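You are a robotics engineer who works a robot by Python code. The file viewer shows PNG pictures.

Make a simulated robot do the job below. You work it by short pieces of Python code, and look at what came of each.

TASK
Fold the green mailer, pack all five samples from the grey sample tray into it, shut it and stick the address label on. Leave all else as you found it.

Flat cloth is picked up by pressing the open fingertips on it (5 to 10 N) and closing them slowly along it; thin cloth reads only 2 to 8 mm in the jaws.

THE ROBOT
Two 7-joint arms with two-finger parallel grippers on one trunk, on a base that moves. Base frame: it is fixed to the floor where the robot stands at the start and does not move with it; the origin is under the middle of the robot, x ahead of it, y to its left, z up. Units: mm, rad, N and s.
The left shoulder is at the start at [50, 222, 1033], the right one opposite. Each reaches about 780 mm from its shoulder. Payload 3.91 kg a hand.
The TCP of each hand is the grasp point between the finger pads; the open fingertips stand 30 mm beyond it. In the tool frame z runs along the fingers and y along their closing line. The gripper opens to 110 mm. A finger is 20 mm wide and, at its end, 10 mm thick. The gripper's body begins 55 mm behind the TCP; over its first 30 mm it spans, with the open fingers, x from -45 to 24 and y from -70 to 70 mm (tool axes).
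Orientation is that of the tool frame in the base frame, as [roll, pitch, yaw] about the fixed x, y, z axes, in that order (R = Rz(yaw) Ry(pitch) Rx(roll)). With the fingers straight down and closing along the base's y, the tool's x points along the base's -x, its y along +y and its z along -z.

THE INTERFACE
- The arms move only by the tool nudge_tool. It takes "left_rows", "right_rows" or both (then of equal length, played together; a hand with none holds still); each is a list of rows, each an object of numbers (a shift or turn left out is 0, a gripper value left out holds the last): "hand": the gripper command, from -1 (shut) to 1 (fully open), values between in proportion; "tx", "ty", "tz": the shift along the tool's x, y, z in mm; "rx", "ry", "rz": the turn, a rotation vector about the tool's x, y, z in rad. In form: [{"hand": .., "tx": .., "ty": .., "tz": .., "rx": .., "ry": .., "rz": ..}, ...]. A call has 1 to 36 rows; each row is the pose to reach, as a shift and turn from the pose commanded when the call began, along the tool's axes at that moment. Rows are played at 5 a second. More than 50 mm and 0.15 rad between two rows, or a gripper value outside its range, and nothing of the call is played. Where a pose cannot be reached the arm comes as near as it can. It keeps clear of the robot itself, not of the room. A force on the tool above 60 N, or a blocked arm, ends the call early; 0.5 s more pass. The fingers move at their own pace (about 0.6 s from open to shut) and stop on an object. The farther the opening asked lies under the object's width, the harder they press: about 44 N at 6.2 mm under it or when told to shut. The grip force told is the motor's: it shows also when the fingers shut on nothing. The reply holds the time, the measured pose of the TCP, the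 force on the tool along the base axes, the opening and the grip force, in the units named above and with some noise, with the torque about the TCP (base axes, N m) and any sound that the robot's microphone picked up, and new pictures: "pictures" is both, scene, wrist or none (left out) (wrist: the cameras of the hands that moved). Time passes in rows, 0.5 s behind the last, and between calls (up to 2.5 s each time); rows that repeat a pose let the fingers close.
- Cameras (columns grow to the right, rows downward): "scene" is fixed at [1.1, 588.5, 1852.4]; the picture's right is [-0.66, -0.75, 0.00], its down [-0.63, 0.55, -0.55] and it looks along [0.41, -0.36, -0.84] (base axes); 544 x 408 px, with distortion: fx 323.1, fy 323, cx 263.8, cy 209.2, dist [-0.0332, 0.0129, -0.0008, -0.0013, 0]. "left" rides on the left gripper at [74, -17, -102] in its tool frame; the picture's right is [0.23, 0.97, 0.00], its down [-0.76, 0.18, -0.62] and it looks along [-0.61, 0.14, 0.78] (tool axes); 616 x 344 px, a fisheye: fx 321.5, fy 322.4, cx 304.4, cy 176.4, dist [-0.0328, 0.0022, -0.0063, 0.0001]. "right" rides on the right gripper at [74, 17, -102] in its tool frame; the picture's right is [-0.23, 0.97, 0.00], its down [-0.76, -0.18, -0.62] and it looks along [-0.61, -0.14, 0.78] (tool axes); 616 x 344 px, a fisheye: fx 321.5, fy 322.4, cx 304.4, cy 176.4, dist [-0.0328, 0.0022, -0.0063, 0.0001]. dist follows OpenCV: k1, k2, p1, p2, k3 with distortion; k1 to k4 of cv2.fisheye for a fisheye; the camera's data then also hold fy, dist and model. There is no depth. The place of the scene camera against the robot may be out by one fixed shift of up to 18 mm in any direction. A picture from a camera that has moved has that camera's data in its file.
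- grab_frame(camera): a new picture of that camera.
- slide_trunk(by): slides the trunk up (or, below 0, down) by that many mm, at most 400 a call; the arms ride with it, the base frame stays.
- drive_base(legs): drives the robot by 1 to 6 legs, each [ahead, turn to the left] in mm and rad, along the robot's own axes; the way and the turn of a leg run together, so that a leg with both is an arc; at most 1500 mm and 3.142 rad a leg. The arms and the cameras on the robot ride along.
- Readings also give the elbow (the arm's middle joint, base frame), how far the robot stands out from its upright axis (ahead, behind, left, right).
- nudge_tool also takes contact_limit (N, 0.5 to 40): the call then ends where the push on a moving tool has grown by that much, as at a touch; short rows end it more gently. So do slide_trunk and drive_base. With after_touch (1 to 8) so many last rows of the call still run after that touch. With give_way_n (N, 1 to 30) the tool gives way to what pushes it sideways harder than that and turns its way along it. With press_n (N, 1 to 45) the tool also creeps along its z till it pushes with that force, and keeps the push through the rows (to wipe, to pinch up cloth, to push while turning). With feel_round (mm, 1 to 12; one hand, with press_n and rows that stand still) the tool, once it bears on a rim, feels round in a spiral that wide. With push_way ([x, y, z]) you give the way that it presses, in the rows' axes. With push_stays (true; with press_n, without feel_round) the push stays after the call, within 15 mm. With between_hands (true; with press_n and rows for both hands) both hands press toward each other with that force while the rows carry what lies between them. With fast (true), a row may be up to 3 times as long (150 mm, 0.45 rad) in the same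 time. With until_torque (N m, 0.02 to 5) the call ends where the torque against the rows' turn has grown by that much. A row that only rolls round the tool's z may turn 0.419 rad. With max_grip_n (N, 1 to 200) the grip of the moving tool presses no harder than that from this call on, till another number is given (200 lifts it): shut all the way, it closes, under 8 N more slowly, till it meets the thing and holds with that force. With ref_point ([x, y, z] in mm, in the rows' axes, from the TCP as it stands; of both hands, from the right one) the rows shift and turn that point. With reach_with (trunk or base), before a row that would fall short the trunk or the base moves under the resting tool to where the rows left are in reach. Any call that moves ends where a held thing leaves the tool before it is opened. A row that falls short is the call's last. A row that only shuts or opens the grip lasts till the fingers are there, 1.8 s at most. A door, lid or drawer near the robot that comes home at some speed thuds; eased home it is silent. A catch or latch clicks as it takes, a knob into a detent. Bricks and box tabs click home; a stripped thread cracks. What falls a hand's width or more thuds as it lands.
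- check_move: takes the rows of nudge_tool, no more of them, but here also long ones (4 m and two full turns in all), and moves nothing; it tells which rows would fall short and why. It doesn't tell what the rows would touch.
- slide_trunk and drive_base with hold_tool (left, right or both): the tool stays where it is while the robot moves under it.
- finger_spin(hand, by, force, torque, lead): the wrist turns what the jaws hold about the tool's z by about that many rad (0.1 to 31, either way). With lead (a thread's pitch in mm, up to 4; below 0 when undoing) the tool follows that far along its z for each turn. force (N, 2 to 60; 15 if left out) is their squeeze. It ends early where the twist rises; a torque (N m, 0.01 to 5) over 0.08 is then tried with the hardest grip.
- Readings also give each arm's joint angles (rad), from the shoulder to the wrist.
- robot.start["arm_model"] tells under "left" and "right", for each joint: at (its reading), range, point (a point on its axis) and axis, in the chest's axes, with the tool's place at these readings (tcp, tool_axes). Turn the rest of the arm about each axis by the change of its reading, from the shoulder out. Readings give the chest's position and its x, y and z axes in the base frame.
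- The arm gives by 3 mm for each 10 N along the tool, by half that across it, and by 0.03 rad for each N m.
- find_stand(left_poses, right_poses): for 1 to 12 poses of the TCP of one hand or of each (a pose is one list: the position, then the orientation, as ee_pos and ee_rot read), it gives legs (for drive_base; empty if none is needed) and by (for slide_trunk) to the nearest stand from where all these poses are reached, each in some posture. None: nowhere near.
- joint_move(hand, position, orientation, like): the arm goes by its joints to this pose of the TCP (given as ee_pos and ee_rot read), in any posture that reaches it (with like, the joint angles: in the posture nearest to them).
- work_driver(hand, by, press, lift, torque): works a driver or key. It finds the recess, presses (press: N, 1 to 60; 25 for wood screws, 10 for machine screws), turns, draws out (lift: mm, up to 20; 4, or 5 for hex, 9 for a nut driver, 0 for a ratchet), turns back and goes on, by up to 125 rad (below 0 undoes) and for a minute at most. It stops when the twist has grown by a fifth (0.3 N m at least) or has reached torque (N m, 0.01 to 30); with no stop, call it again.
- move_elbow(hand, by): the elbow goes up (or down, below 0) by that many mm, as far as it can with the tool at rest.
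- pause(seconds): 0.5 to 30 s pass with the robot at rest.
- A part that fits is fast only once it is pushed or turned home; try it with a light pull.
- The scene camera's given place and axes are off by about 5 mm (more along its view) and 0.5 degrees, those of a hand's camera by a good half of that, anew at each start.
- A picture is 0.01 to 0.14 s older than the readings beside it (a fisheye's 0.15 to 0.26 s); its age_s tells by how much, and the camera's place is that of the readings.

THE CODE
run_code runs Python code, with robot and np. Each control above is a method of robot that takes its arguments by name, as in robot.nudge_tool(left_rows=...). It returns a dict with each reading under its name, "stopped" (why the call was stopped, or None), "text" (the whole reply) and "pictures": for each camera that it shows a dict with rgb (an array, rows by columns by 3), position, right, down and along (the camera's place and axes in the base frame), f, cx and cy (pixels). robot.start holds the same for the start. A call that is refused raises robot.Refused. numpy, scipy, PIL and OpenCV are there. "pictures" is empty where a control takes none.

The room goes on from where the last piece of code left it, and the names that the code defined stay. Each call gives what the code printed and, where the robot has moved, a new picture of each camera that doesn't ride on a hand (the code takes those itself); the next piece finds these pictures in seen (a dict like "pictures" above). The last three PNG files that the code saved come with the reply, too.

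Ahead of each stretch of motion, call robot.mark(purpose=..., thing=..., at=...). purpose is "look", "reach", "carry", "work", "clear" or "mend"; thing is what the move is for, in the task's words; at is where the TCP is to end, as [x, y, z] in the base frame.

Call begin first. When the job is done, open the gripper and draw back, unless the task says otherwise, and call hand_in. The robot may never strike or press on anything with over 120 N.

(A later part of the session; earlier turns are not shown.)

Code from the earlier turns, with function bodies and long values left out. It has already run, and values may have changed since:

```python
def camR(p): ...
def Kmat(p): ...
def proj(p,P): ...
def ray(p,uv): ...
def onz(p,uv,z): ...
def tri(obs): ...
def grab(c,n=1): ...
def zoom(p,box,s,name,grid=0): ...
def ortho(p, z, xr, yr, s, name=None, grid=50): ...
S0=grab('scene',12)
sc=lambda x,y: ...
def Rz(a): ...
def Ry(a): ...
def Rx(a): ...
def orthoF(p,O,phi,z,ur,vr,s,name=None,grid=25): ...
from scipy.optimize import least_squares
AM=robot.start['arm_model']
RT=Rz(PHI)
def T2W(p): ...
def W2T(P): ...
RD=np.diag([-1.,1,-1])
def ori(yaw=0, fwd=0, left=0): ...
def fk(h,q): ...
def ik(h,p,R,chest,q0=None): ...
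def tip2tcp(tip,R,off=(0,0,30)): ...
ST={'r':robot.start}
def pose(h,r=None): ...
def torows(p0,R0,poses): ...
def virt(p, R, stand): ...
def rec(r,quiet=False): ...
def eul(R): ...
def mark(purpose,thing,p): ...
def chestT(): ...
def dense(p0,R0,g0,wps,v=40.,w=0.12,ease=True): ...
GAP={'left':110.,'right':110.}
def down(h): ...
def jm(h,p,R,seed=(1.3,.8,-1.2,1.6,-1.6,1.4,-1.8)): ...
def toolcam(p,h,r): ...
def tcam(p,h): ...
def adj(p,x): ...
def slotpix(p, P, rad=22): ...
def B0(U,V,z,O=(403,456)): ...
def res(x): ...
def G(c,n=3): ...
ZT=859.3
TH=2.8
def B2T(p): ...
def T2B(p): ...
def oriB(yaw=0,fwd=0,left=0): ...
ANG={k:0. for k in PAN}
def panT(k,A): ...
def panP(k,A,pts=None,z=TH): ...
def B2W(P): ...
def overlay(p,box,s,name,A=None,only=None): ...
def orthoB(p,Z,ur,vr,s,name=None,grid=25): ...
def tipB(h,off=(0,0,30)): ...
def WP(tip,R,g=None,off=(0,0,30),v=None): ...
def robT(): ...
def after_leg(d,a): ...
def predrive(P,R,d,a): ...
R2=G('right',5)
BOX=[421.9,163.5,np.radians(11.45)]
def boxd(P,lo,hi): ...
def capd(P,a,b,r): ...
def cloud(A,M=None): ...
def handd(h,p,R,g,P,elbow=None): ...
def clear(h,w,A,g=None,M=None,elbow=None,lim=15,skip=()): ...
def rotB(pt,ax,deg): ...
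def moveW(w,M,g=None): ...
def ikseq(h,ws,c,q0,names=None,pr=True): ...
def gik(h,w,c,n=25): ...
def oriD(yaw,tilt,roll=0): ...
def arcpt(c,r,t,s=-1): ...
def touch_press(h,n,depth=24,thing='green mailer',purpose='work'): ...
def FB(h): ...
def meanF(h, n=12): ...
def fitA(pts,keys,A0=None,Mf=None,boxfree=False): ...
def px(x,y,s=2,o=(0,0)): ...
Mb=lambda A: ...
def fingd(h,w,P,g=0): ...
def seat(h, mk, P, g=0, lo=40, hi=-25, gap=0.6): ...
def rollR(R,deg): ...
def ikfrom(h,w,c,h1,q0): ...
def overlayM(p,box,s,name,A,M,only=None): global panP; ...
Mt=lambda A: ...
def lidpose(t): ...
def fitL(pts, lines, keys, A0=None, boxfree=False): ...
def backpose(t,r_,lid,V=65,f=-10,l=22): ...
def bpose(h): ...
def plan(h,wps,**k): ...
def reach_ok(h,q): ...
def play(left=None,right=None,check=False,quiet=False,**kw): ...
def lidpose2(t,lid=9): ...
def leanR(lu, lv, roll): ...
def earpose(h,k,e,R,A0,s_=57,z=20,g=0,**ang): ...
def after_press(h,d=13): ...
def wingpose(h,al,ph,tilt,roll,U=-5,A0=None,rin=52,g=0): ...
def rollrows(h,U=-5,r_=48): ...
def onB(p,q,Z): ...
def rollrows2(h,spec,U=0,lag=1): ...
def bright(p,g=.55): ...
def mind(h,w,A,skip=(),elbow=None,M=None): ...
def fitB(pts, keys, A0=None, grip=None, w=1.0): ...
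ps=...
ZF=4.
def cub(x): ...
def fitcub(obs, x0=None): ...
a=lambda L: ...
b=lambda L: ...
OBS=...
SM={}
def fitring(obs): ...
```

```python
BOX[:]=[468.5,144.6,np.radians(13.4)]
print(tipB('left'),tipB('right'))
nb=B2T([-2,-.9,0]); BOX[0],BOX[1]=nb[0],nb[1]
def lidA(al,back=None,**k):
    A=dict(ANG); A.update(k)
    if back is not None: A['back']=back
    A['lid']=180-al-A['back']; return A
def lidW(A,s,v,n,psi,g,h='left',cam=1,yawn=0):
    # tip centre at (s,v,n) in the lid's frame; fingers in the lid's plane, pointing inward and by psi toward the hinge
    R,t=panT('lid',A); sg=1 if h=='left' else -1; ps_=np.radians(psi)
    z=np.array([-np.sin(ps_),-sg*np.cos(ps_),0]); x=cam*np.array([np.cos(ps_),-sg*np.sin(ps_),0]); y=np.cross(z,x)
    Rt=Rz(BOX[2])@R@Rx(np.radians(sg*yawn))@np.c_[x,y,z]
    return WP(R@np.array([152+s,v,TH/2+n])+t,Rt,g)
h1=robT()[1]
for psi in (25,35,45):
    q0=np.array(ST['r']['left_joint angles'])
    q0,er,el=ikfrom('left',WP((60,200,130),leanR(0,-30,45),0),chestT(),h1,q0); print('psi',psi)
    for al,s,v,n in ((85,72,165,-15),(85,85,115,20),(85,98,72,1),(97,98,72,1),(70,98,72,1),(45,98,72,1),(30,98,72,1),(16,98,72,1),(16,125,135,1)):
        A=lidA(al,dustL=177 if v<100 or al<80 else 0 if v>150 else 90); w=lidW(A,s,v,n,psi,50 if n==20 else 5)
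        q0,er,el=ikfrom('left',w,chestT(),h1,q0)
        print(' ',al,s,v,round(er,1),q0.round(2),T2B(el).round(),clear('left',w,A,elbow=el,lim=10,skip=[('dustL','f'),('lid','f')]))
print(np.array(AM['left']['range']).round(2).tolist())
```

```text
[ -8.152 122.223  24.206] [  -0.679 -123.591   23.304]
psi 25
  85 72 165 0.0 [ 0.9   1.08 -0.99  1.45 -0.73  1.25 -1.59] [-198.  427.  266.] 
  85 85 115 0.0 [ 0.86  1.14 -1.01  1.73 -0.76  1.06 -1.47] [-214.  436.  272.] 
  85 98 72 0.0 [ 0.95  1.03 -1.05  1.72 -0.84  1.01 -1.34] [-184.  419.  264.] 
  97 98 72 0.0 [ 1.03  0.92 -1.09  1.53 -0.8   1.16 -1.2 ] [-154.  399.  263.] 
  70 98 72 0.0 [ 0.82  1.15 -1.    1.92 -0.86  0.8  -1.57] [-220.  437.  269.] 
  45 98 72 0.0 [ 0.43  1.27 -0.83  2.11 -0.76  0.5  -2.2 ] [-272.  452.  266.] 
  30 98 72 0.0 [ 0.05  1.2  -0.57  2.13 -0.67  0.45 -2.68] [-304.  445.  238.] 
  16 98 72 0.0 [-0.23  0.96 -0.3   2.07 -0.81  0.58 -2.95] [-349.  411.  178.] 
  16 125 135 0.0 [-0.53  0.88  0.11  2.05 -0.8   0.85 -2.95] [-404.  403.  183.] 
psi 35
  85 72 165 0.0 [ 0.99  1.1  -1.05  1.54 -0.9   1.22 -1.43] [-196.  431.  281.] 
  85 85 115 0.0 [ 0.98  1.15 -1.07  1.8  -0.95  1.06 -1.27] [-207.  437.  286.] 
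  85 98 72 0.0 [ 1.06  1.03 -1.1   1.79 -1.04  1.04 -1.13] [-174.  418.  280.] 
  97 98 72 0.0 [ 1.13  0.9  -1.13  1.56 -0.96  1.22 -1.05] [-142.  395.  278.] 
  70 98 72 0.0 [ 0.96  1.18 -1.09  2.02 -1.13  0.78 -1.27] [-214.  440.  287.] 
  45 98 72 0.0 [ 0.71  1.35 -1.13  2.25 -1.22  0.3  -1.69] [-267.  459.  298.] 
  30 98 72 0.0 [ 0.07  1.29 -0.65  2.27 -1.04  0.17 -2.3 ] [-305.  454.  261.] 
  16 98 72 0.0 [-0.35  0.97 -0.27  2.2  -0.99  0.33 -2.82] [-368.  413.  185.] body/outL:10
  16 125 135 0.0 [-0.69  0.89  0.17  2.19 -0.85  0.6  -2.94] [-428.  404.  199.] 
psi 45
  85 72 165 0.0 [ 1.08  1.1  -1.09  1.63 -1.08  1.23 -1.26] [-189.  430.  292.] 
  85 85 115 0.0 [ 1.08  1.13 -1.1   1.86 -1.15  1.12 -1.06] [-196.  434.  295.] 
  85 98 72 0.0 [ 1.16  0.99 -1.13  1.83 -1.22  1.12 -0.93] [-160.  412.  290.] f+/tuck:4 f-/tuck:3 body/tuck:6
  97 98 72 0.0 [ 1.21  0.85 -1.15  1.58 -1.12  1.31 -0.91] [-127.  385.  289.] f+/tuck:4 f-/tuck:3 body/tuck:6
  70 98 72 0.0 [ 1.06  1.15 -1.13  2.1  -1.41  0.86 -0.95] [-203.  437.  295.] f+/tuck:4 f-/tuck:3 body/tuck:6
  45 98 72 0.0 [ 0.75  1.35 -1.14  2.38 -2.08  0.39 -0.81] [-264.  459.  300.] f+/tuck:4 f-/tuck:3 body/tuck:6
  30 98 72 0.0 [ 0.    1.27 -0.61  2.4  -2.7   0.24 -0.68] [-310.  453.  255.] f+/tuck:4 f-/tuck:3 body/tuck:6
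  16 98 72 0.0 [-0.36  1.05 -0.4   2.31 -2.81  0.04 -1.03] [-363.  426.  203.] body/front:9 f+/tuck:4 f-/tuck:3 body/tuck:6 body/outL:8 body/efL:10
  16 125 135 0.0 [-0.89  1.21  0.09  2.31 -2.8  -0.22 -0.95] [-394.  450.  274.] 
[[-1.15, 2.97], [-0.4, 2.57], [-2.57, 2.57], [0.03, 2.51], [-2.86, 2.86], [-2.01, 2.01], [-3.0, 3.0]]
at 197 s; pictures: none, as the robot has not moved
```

```python
PSI=31
def lagg(q,g0):
    gs=[g0]+[w[2] for w in q]; return [(w[0],w[1],gs[i]) for i,w in enumerate(q)]+[q[-1]]
sw=[(83.5,72,167,-13,-13),(83,72,164,4,-6),(82,74,156,20,-7),(82,77,143,31,-8),(83,80,128,37,-8),(84,84,118,40,-7),(85,88,107,43,-6),(86,92,96,40,-5),(86,96,83,30.5,-4),(86,98,75,17,-3),(86,98,72,5,-1.5)]
ths=[0,20,40,60,80,90,105,120,140,160,175]
SW=[lidW(lidA(al),s,v,(nF+nB)/2,PSI,nF-nB) for al,s,v,nF,nB in sw]
for w,th,x in zip(SW,ths,sw): print(th,T2B(w[0]+w[1]@[0,0,30]).round(),clear('left',w,lidA(x[0],dustL=th),lim=8))
p0,R0=bpose('left'); c=tipB('left')
app=[WP((c[0],c[1],45),leanR(0,0,0),24,v=30),WP((c[0],c[1]+1,86),leanR(0,-2,0),24,v=30),WP((15,175,112),leanR(0,-22,25),10),WP((60,212,135),leanR(0,-46,62),0),WP((96,204,146),leanR(-2,-57,85),0,v=25),lidW(lidA(84),73,182,-20,PSI,0)+(18,)]
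ql=[(p0+[0,0,5],R0,18),(p0+[0,0,9],R0,24)]+dense(p0+[0,0,9],R0,24,app,v=42,w=.14,ease=False)
n1=len(ql); print(n1,[clear('left',w,ANG,lim=12) for w in ql])
q2=lagg(dense(ql[-1][0],ql[-1][1],0,SW,v=13,w=.1,ease=False),0); q2[-1]=q2[-1][:2]+(0,); q2+=[q2[-1]]
print(len(q2))
later=[lidW(lidA(al),98,72,1.7,PSI,0) for al in (96,80,65,50,35,25,16)]+[lidW(lidA(16),128,122,1.7,PSI,20),lidW(lidA(16),150,170,15,PSI,20)]
print(robot.check_move(left_rows=torows(p0,R0,ql[1::2]+q2[::2]+later))['text'])
```

```text
0 [ 87. 167. 147.] f+/dustL:4
20 [ 75. 164. 146.] f+/dustL:3
40 [ 66. 156. 147.] f+/dustL:3
60 [ 60. 143. 149.] f+/dustL:2
80 [ 58. 128. 152.] f+/dustL:3
90 [ 57. 118. 156.] f-/lid:8 f+/dustL:1 f-/dustL:7
105 [ 56. 107. 160.] f-/lid:7 f+/dustL:3 f-/dustL:6
120 [ 58.  96. 165.] f-/lid:6 f+/dustL:3 f-/dustL:5
140 [ 62.  83. 169.] f-/lid:5 f+/dustL:2 f-/dustL:3
160 [ 68.  75. 172.] f-/lid:4 f+/dustL:3 f-/dustL:2
175 [ 74.  72. 172.] f+/lid:4 f-/lid:2 f+/dustL:2 f-/dustL:1
18 ['f+/outL:9 f-/outL:9 f+/spL:8 f-/spL:2 f-/inL:3 f+/efL:12 f-/efL:6 f+/ebL:12 f-/ebL:7', 'f+/outL:12 f+/spL:11 f-/spL:5 f-/inL:6 f-/efL:9 f-/ebL:10', 'f+/outL:11 f+/spL:10 f-/spL:6 f-/inL:7 f-/efL:10 f-/ebL:11', '', '', 'body/lid:4 body/tuck:6 body/dustL:5', 'body/dustL:-5', 'body/dustL:5', '', '', '', '', '', '', '', '', '', 'f+/dustL:10']
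13
every row is in reach
at 197 s; pictures: scene
```

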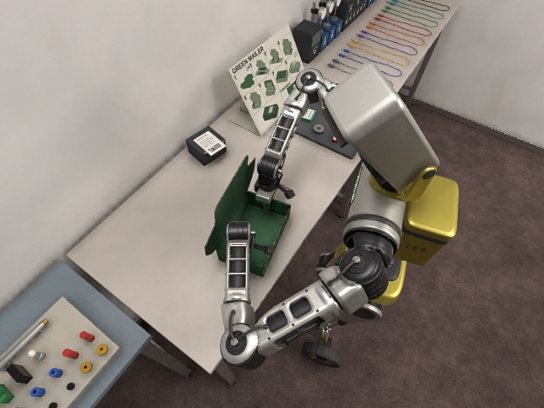

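```python
app=[WP((c[0],c[1],45),leanR(0,0,0),24,v=30),WP((c[0]-2,c[1]+1,86),leanR(2,-2,0),24,v=30),WP((-8,178,112),leanR(3,-22,20),10),WP((40,218,135),leanR(2,-46,58),0),WP((92,208,146),leanR(-2,-57,84),0,v=25),lidW(lidA(84),73,183,-21,PSI,0)+(18,)]
ql=[(p0+[0,0,5],R0,18),(p0+[0,0,9],R0,24)]+dense(p0+[0,0,9],R0,24,app,v=42,w=.14,ease=False)
cl=[clear('left',w,ANG,lim=12) for w in ql[3:]]; print(len(ql),cl)
pr0,Rr0=bpose('right'); qr=[(pr0+[0,0,d],Rr0,0) for d in (1,2)]
if not any('body' in x or 'wrist' in x or 'cam' in x for x in cl) and reach_ok('left',ql):
    mark('reach','left dust flap of the green mailer',ql[-1][0])
    play(left=ql,right=qr,max_grip_n=200); print(tipB('left'),tipB('right'),FB('right'))
    pl=G('left',3); overlay(bright(pl,.7),(0,0,616,344),2,'a.png',ANG,['back','outL','lid','dustL','tuck'])
    ps=G('scene',5); overlay(bright(ps,.8),(180,140,330,300),6,'c.png',ANG)
```

```text
19 ['', '', '', '', '', '', '', '', '', '', '', '', '', '', '', 'f+/dustL:11']
t 202.2 stopped: None
  left tip [516.1 343.9 144.1] z [ 0.26 -0.83 -0.5 ] F [-0.2 -0.1  0.1] gap 0.0 33.8 q [ 0.97  1.11 -1.07  1.46 -0.78  1.24 -1.58]
  right tip [496.6  24.4  23.1] z [ 0.01 -0.   -1.  ] F [-2.8 -4.3 23.5] gap 8.9 43.9 q [ 1.65  0.44 -2.05  1.92 -1.67  1.14 -1.63]
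  > left joints allow a turn about the tool's z of: [1.571, -4.887]
  > right joints allow a turn about the tool's z of: [4.712, -1.222]
  > stops so far: 1, the hardest at 62 N
[ 94.521 183.764 144.144] [   1.457 -122.526   23.103] [-3.696 -3.503 23.5  ]
at 202 s; pictures: scene, a.png, c.png
```

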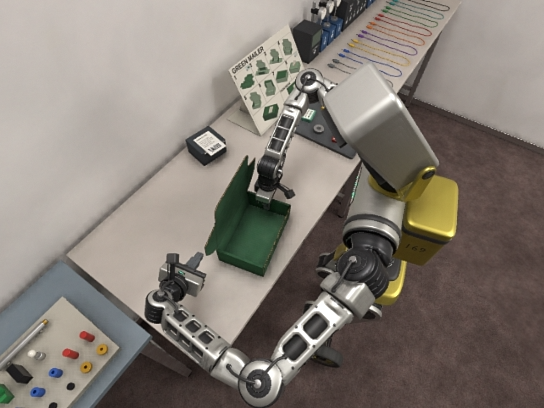

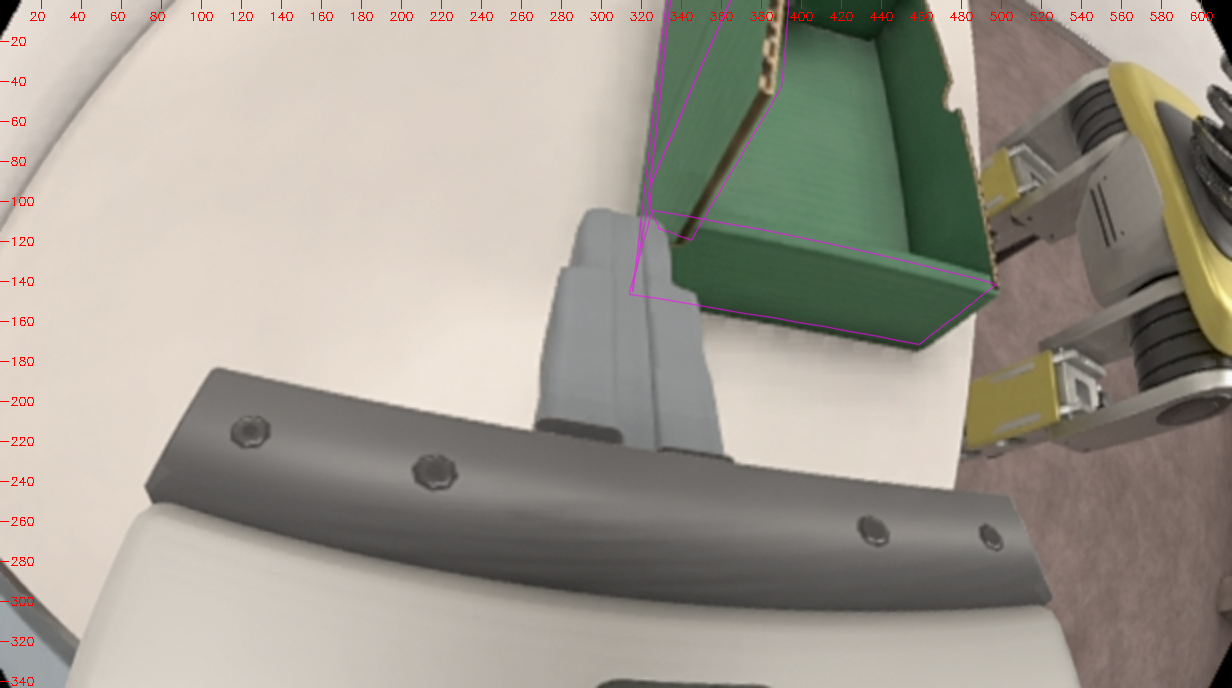

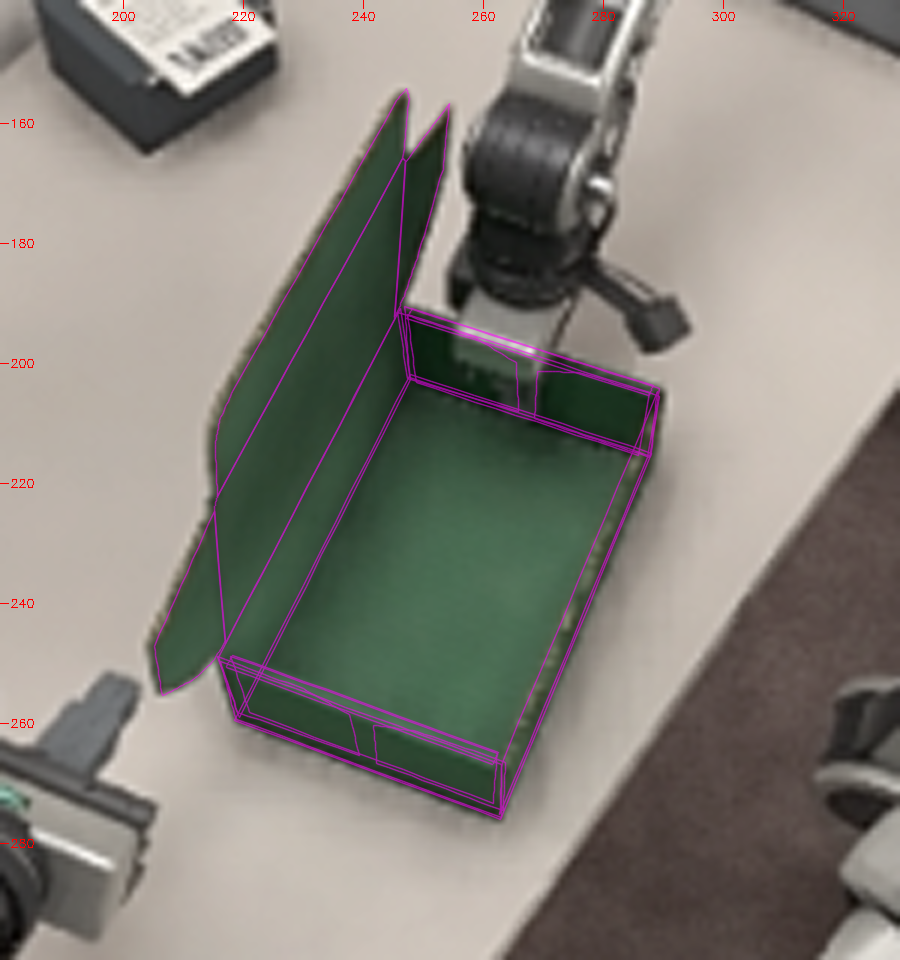

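```python
q2=lagg(plan('left',SW[:7],v=13,w=.1,ease=False),0)
mark('work','left dust flap of the green mailer',q2[-1][0])
play(left=q2); print(tipB('left'),FB('left'),FB('right'))
A=lidA(85,dustL=105)
pl=G('left',3); overlay(bright(pl,.7),(0,0,616,344),2,'a.png',A,['back','outL','lid','dustL','tuck'])
ps=G('scene',5); overlay(bright(ps,.8),(180,140,330,300),6,'c.png',A)
```

```text
t 204.7 stopped: None
  left tip [493.9 261.7 160.8] z [ 0.24 -0.82 -0.52] F [ 0.1  3.2 -1.3] gap 48.7 0.0 q [ 1.02  1.15 -1.14  1.79 -0.86  1.02 -1.34]
  right tip [497.4  26.3  23. ] z [ 0.01  0.01 -1.  ] F [-2.  -4.5 24.1] gap 8.9 44.1 q [ 1.65  0.45 -2.04  1.92 -1.67  1.13 -1.65]
  > left joints allow a turn about the tool's z of: [1.745, -4.887]
  > stops so far: 1, the hardest at 62 N
[ 53.831 108.895 160.785] [ 0.786  3.079 -1.3  ] [-3.029 -3.955 24.1  ]
at 205 s; pictures: scene, a.png, c.png
```

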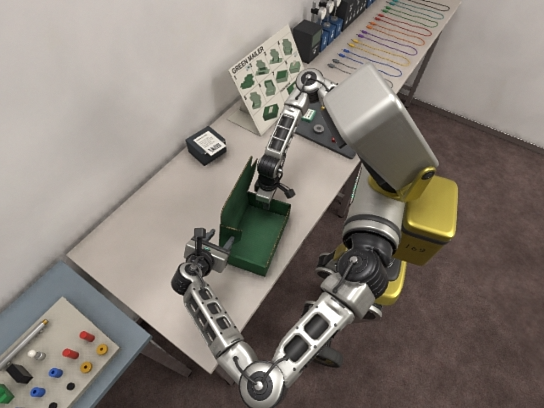

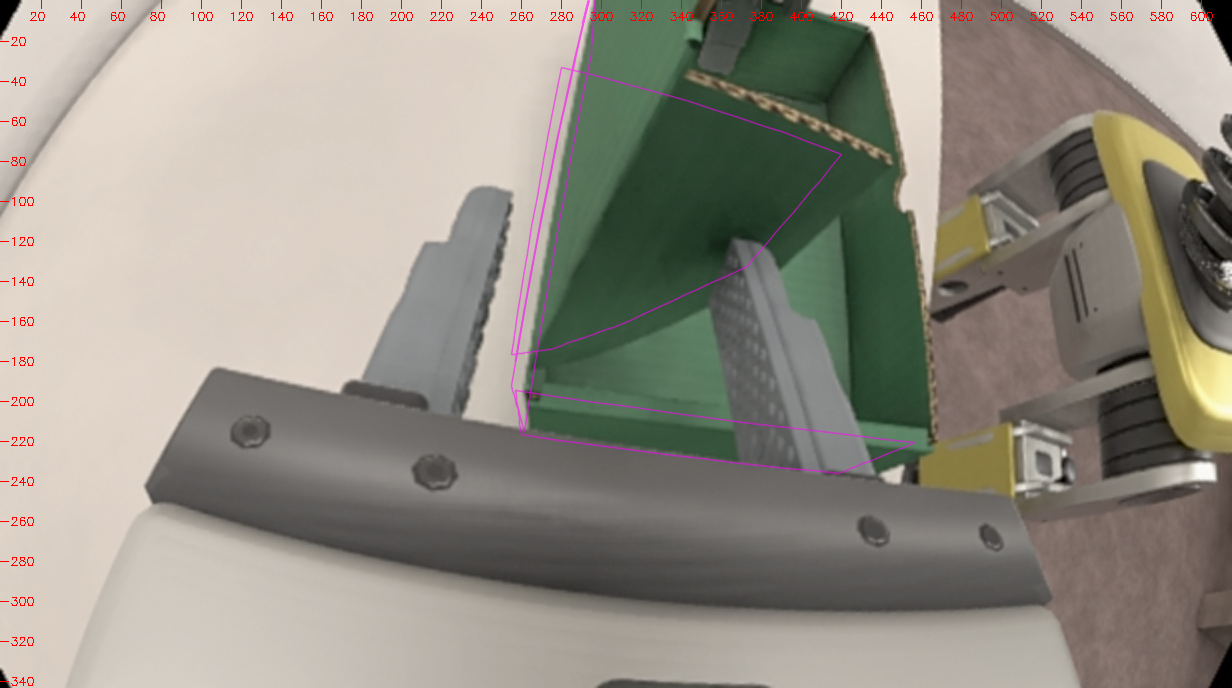

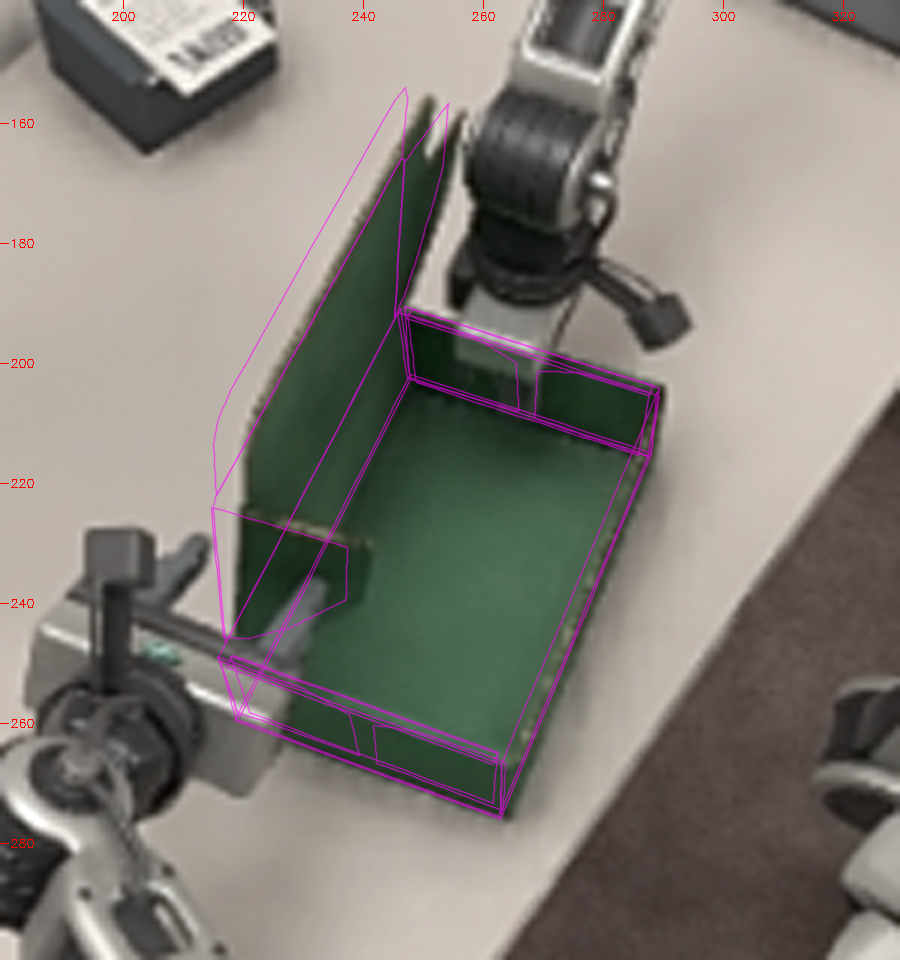

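```python
sw2=[(82,92,95,41,-7),(83,96,83,31,-5),(84,98,75,17,-3),(85,98,72,5,-1.5)]
SW2=[lidW(lidA(al),s,v,(nF+nB)/2,PSI,nF-nB) for al,s,v,nF,nB in sw2]
SW2=[(w[0]+Rz(BOX[2])@[-2,0,0],w[1],w[2]) for w in SW2]
q2=lagg(plan('left',SW2,v=11,w=.1,ease=False),GAP['left']); q2[-1]=q2[-1][:2]+(0,); q2+=[q2[-1]]
mark('work','left dust flap of the green mailer',q2[-1][0])
q2+=[(w[0]+Rz(BOX[2])@[-2,0,0],w[1],0) for w in [lidW(lidA(al,back=b_),98,72,1.7,PSI,0) for al,b_ in ((88,87),(92,86.5),(95,86),(96,86))]]
play(left=q2); print(tipB('left'),FB('left'),FB('right'),ST['r']['left_wrist_torque'])
A=lidA(96,back=86,dustL=176)
pl=G('left',3); overlay(bright(pl,.7),(0,0,616,344),2,'a.png',A,['back','outL','lid','dustL','tuck'])
ps=G('scene',5); overlay(bright(ps,.8),(180,140,330,300),6,'c.png',A)
```

```text
t 207.8 stopped: None
  left tip [534.8 234.4 171.8] z [ 0.14 -0.85 -0.51] F [-1.8  0.5 -0.2] gap 8.2 43.9 q [ 1.13  0.92 -1.18  1.57 -0.87  1.17 -1.14]
  right tip [497.5  26.6  23. ] z [ 0.01  0.   -1.  ] F [-1.8 -1.9 22. ] gap 8.9 44.1 q [ 1.65  0.44 -2.04  1.92 -1.67  1.13 -1.65]
  > left joints allow a turn about the tool's z of: [1.92, -4.712]
  > stops so far: 1, the hardest at 62 N
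[ 87.286  72.872 171.808] [-1.647  0.953 -0.2  ] [-2.203 -1.458 22.   ] [-0.01, -0.01, -0.32]
at 208 s; pictures: scene, a.png, c.png
```

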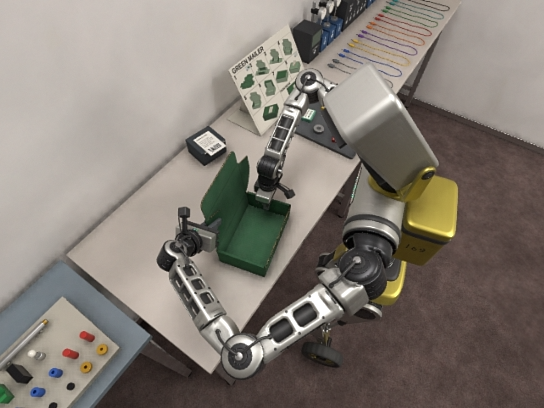

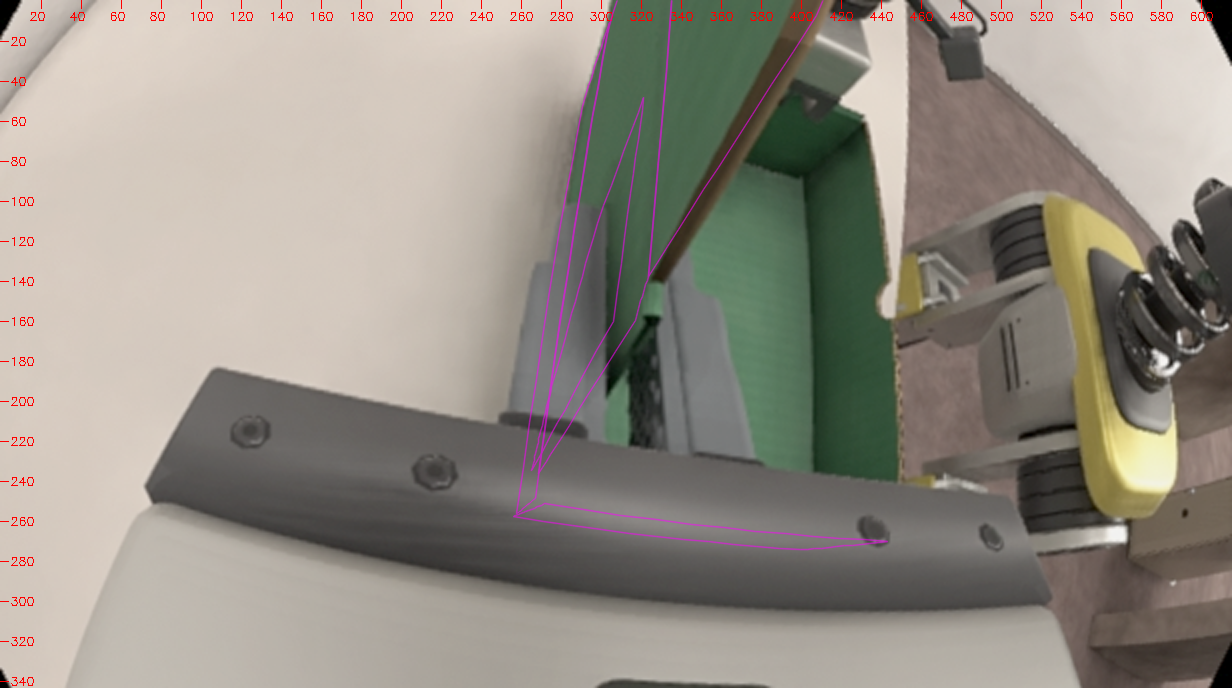

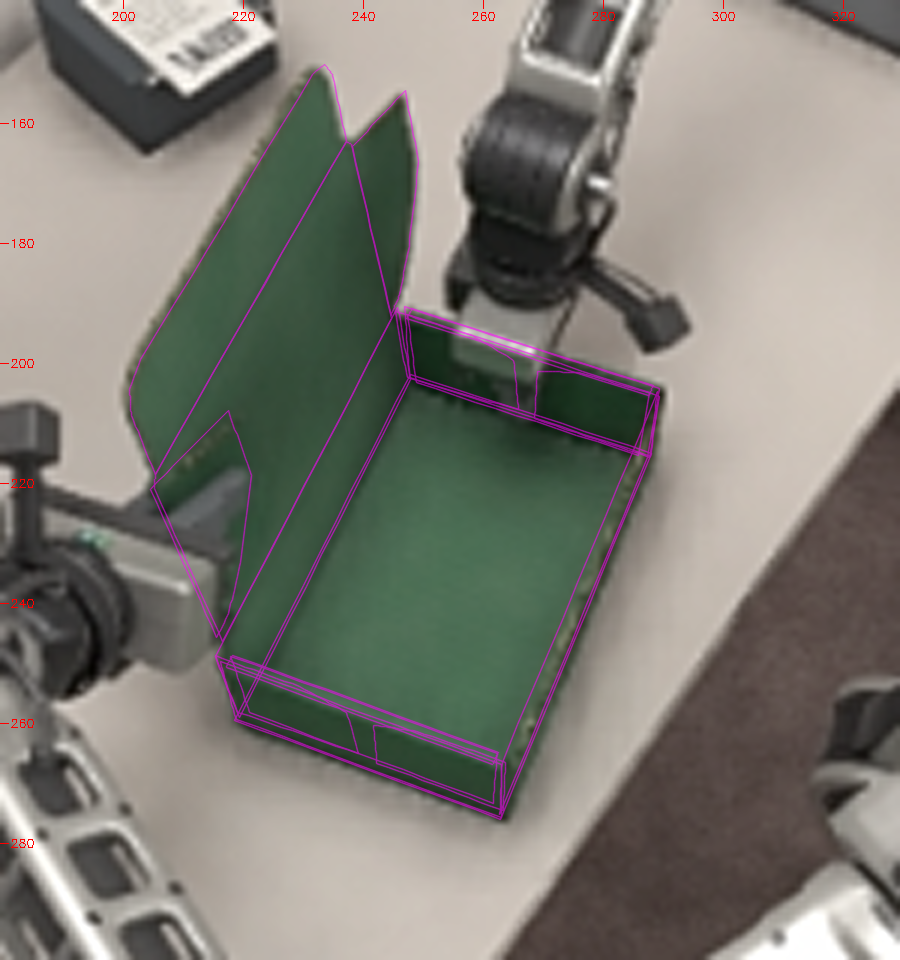

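```python
ANG.update(lidA(96,back=86,dustL=170))
def vert(yawT,fwd=0): return Rz(np.radians(yawT))@Ry(-np.radians(fwd))@RD
def WT(tip,R,g=None,v=None):
    a=(np.asarray(tip,float)-R@[0,0,30.],R,g); return a if v is None else a+(v,)
def handcloud(h):
    p,R=pose(h); g=ST['r'][h+'_finger_gap']; cy=-17 if h=='left' else 17; P=[]
    for lo,hi in (((-11,-g/2-16,-55),(11,g/2+16,30)),((-45,-70,-85),(24,70,-55)),((-45,-60,-190),(40,60,-85)),((50,cy-22,-145),(100,cy+22,-92))):
        P+=[np.array(np.meshgrid(*[np.linspace(a,b,8) for a,b in zip(lo,hi)])).reshape(3,-1).T]
    return np.vstack(P)@R.T+p
LC=handcloud('left')
PL={'ring':(-22,-78,-90),'green':(-12,-12,0),'blue':(-12,48,0)}
q0=np.array(ST['r']['right_joint angles']); h1=robT()[1]
for k,(U,V,yw) in PL.items():
    for z in (110,7):
        w=WP((U,V,z),oriB(yw),55); q,er,el=ikfrom('right',w,chestT(),h1,q0)
        print('place',k,z,round(er,1),q.round(2),T2B(el).round(),clear('right',w,ANG,elbow=el,lim=14,skip=['base','table']),'L:',{a:round(b) for a,b in handd('right',w[0],w[1],55,LC,el).items() if b<30})
for k,x in SM.items():
    yw=np.degrees(x[2]) if k!='ring' else -70
    for z in (100,7):
        w=WT((x[0],x[1],z),vert(yw),60); q,er,el=ikfrom('right',w,chestT(),h1,q0)
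        print('pick',k,z,round(er,1),q.round(2),el.round())
```

```text
place ring 110 0.0 [ 1.87  0.32 -1.96  1.97 -1.41  1.2   0.  ] [ -42. -348.  431.]  L: {}
place ring 7 0.0 [ 1.51  0.32 -1.94  1.88 -1.75  1.22  0.04] [ -32. -347.  330.] f-/front:13 L: {}
place green 110 0.0 [ 1.76  0.13 -1.84  1.76 -1.43  1.3  -1.55] [ -26. -291.  403.]  L: {}
place green 7 0.0 [ 1.56  0.08 -1.98  1.67 -1.63  1.17 -1.53] [ -22. -277.  341.]  L: {}
place blue 110 0.0 [ 1.72 -0.06 -1.8   1.56 -1.41  1.34 -1.55] [ -27. -233.  394.]  L: {'body': 23}
place blue 7 0.0 [ 1.52 -0.1  -1.94  1.47 -1.59  1.2  -1.55] [ -27. -221.  331.]  L: {}
pick blue 100 66.6 [ 0.4   2.16 -1.15  1.96 -1.57  0.78 -2.95] [ 231. -459.  495.]
pick blue 7 49.6 [-0.05  2.02 -1.06  1.83 -1.57  0.42 -2.95] [ 300. -460.  468.]
pick red 100 0.0 [ 1.6   2.03 -1.71  2.   -1.63  1.48 -1.62] [ 173. -491.  347.]
pick red 7 0.0 [ 1.49  1.93 -1.96  1.91 -1.7   1.13 -1.59] [ 202. -494.  353.]
pick yellow 100 48.2 [ 0.82  1.71 -1.07  1.37 -1.57  1.31 -2.95] [ 279. -487.  377.]
pick yellow 7 46.4 [ 0.66  1.6  -1.16  1.29 -1.57  1.05 -2.95] [ 301. -483.  352.]
pick green 100 0.0 [ 1.8   1.45 -1.96  1.2  -1.49  1.43 -1.78] [ 342. -468.  358.]
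pick green 7 0.0 [ 1.57  1.36 -2.06  1.1  -1.33  1.14 -1.83] [ 366. -456.  344.]
pick ring 100 0.0 [ 1.73  1.73 -1.82  1.73 -1.61  1.49 -1.68] [ 263. -491.  344.]
pick ring 7 0.0 [ 1.61  1.65 -2.03  1.64 -1.61  1.15 -1.67] [ 287. -487.  344.]
at 208 s; pictures: none, as the robot has not moved
```

```python
p0,R0=bpose('right'); c=tipB('right'); print(T2B(p0+R0@[0,0,30]),c)
x=SM['green']; Rg=vert(np.degrees(x[2]))
look=WT((590,-425,125),vert(-72),68)
qr=[(p0+[0,0,6],R0,18),(p0+[0,0,11],R0,24)]+dense(p0+[0,0,11],R0,24,[WP((c[0],c[1],50),leanR(0,0,0),24,v=30),WP((c[0]-2,c[1]-3,90),leanR(0,0,-2),24,v=30),WP((-10,-200,125),oriB(-18),36),WT((560,-280,140),vert(-48),60),look],v=44,w=.14)
print(len(qr),[clear('right',w,ANG,lim=12) for w in qr[3:9]])
if reach_ok('right',qr):
    mark('reach','green sample',WT((x[0],x[1],7),Rg)[0])
    play(right=qr)
    P1=G('right',4); zoom(bright(P1,.8),(0,0,616,344),2,'a.png',50)
    ps=G('scene',5); overlay(bright(ps,.8),(180,140,330,300),6,'c.png',ANG); print(FB('left'),ST['r']['left_wrist_torque'])
```

```text
[   0.061 -121.923   12.   ] [   2.814 -120.619   23.003]
17 ['f-/outR:9 f+/spR:8 f-/spR:8 f+/inR:9', '', '', '', '', '']
t 212.2 stopped: None
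  left tip [538.9 234.4 169.7] z [ 0.14 -0.85 -0.51] F [0.1 0.5 0.2] gap 8.1 44.1 q [ 1.13  0.92 -1.18  1.57 -0.87  1.16 -1.14]
  right tip [ 588.9 -427.2  125.9] z [ 0. -0. -1.] F [ 0.1 -0.3 -0.2] gap 67.8 0.1 q [ 1.92  1.6  -1.94  1.62 -1.58  1.56 -1.62]
  > right joints allow a turn about the tool's z of: [4.538, -1.396]
  > stops so far: 1, the hardest at 62 N
[0.227 0.445 0.2  ] [-0.07, -0.04, -0.04]
at 212 s; pictures: scene, a.png, c.png
```

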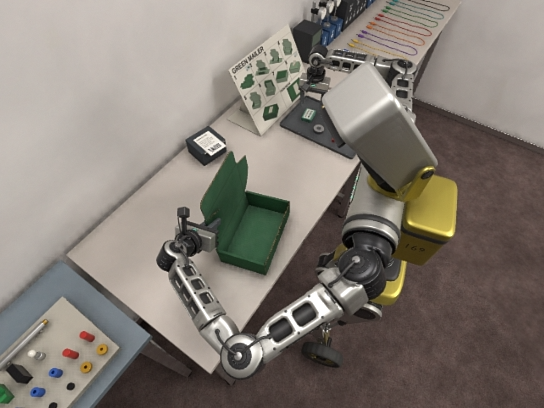

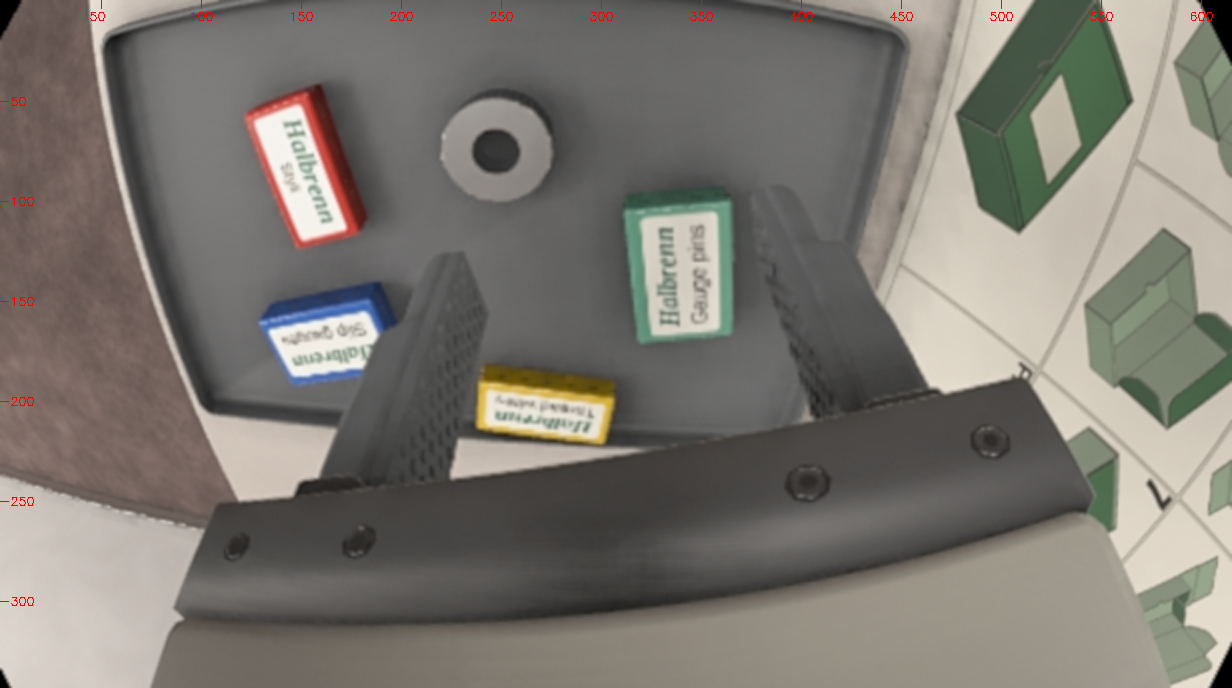

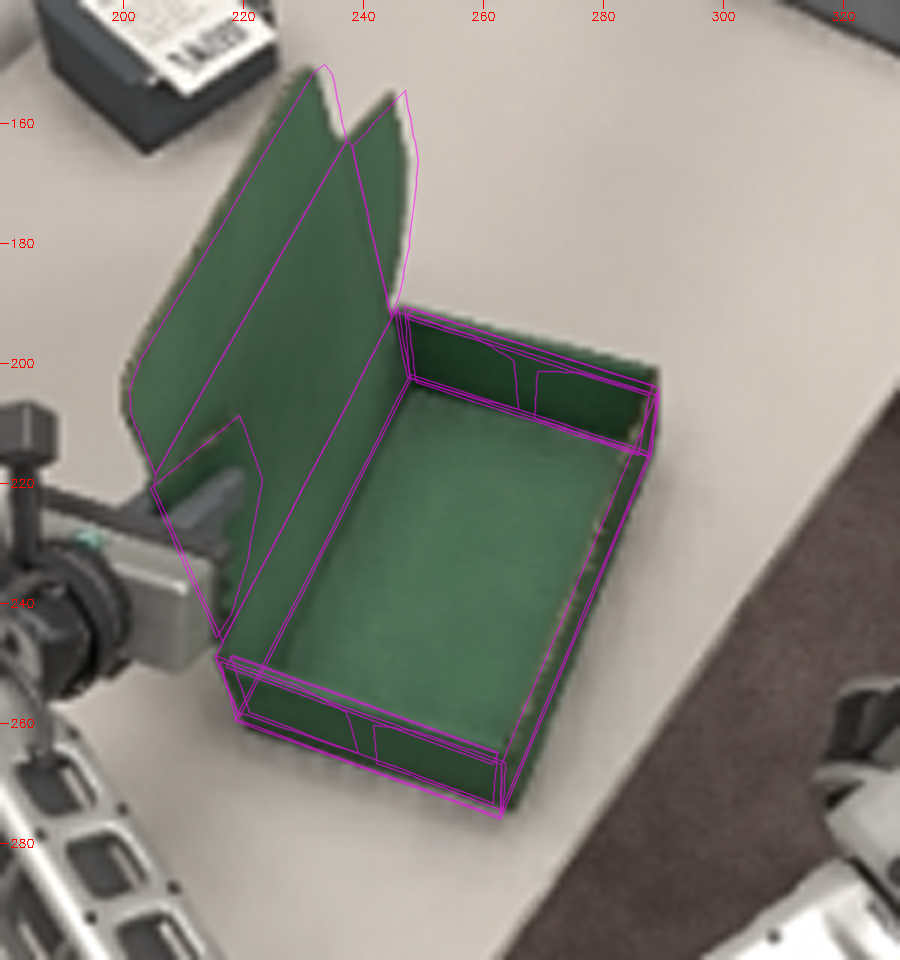

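```python
zoom(bright(P1,.8),(115,35,290,130),7,'a.png',10); zoom(bright(P1,.8),(225,85,380,230),7,'b.png',10); zoom(bright(P1,.8),(120,130,210,200),9,'c.png',10)
```

```text
at 212 s; pictures: a.png, b.png, c.png
```

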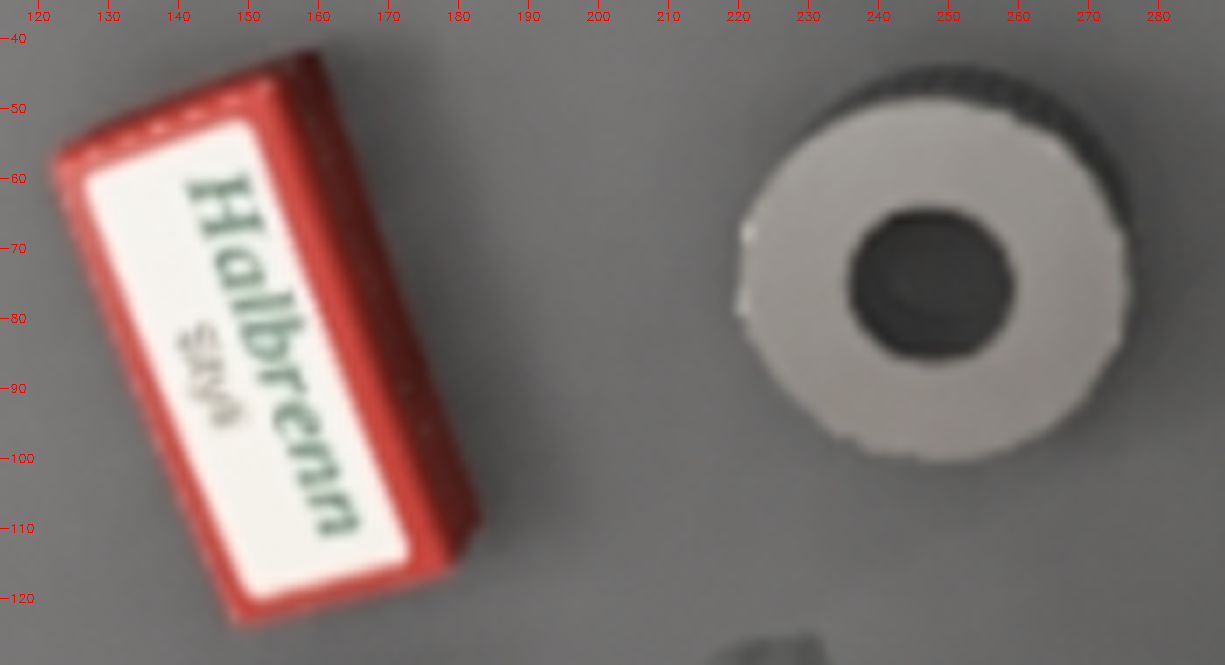

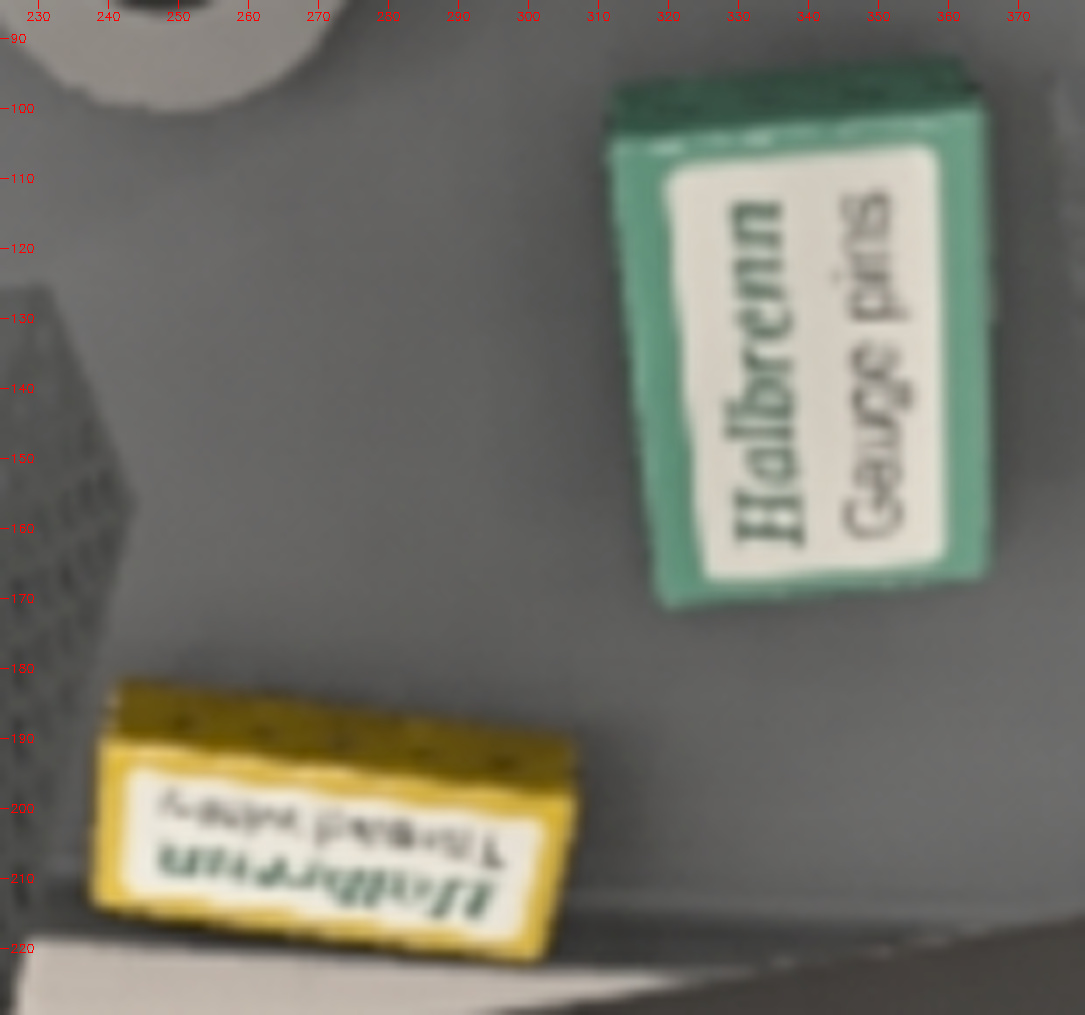

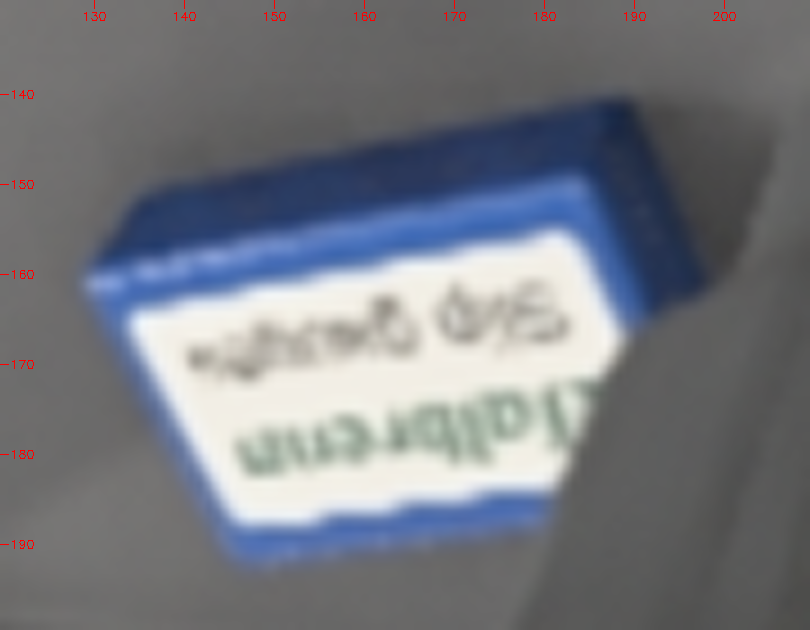

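```python
a=lambda L:[px(x,y,7,(115,35)) for x,y in L]; b=lambda L:[px(x,y,7,(225,85)) for x,y in L]; c_=lambda L:[px(x,y,9,(120,130)) for x,y in L]
O2={'red':(P1,a([(46,158),(278,74),(457,572),(236,630)]),a([(320,44),(487,518)])),
'green':(P1,b([(606,140),(988,103),(992,578),(657,610)]),b([(613,88),(962,54)])),
'yellow':(P1,b([(99,738),(580,793),(545,965),(88,906)]),b([(118,678),(578,740)])),
'blue':(P1,c_([(80,274),(586,172),(238,572)]),c_([(140,188),(635,92)]))}
OR=(P1,a([(738,280),(930,97),(1131,290),(945,463),(800,150),(1075,160),(1085,410),(810,415)]),a([(950,63),(1060,100),(860,85)]))
for zf in (0,4,8):
    ZF=zf; print('ZF',zf)
    for k in O2:
        print(' ',k,end=' '); fitcub([O2[k]],SM[k]); print('    both',end=' '); fitcub(OBS[k]+[O2[k]],SM[k])
    fitring([OR]); fitring(OBS['ring']+[OR])
```

```text
ZF 0
  red [ 455.8 -456.1  -75.4   70.2   35.7   14.2] rms 0.29
    both [ 457.5 -454.6  -75.7   70.    34.4   16.2] rms 1.07
  green [ 628.6 -497.8  -78.6   71.6   45.7   15.3] rms 0.44
    both [ 628.8 -496.1  -78.5   70.2   45.2   17.3] rms 0.86
  yellow [ 568.5 -590.2   -4.7   71.8   36.4   13.2] rms 0.41
    both [ 569.3 -587.3   -4.9   71.2   34.6   15.4] rms 0.95
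  blue [ 455.4 -550.    13.9   69.9   45.8   17.3] rms 0.26
    both [ 456.9 -547.8   14.5   69.7   44.4   18.2] rms 0.96
ring [ 545.4 -444.6   46.1   15.1] [ 0.3  0.2 -0.1 -0.2 -0.3 -0.2  0.5 -0.3  0.2 -0.3  0.2]
ring [ 546.6 -443.6   46.2   15.5] [-2.   1.1  2.6  1.   0.1 -0.  -0.6  2.1 -1.2  0.8 -0.2  1.3 -0.7 -1.2  0.7 -0.3 -1.7  0.2  1.  -0.9 -1.8 -0.2]
ZF 4
  red [ 457.8 -454.5  -75.4   69.1   35.1   13.9] rms 0.29
    both [ 457.8 -453.7  -75.5   69.9   34.8   13.4] rms 1.04
  green [ 627.9 -495.5  -78.6   70.5   45.    15. ] rms 0.44
    both [ 627.8 -494.3  -78.6   69.6   44.8   15.8] rms 0.8
  yellow [ 568.7 -586.5   -4.7   70.7   35.8   13. ] rms 0.41
    both [ 568.8 -584.5   -5.    70.6   34.7   13.9] rms 0.82
  blue [ 457.4 -546.9   13.9   68.8   45.1   17. ] rms 0.26
    both [ 457.4 -546.    14.3   69.2   44.7   16. ] rms 0.87
ring [ 546.  -443.2   45.4   14.9] [ 0.3  0.2 -0.1 -0.2 -0.3 -0.2  0.5 -0.3  0.2 -0.3  0.2]
ring [ 546.1 -442.6   46.4   12.8] [-2.   1.1  2.2  0.6 -0.2 -0.2 -0.6  1.6  0.3  1.7  1.4  0.4 -1.5 -0.8  0.9 -1.3 -1.8  0.8  0.7 -1.  -1.3 -0.8]
ZF 8
  red [ 459.7 -452.8  -75.4   68.1   34.6   13.7] rms 0.29
    both [ 458.2 -452.7  -75.3   69.8   35.3   10.5] rms 1.35
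  green [ 627.2 -493.2  -78.6   69.4   44.3   14.8] rms 0.44
    both [ 626.9 -492.5  -78.7   69.1   44.4   14.4] rms 1.03
  yellow [ 568.9 -582.8   -4.7   69.6   35.3   12.8] rms 0.41
    both [ 568.4 -581.8   -5.1   70.1   34.8   12.4] rms 1.0
  blue [ 459.3 -543.8   13.9   67.7   44.4   16.7] rms 0.26
    both [ 457.9 -544.1   14.1   68.6   44.9   13.8] rms 1.2
ring [ 546.6 -441.7   44.7   14.7] [ 0.3  0.2 -0.1 -0.2 -0.3 -0.2  0.5 -0.3  0.2 -0.3  0.2]
ring [ 545.6 -441.5   46.7   10.3] [-2.   1.   1.8  0.1 -0.4 -0.5 -0.5  1.1  1.8  2.7  3.  -0.5 -2.3 -0.3  1.2 -2.4 -1.9  1.4  0.4 -1.  -0.9 -1.5]
at 212 s; pictures: none, as the robot has not moved
```

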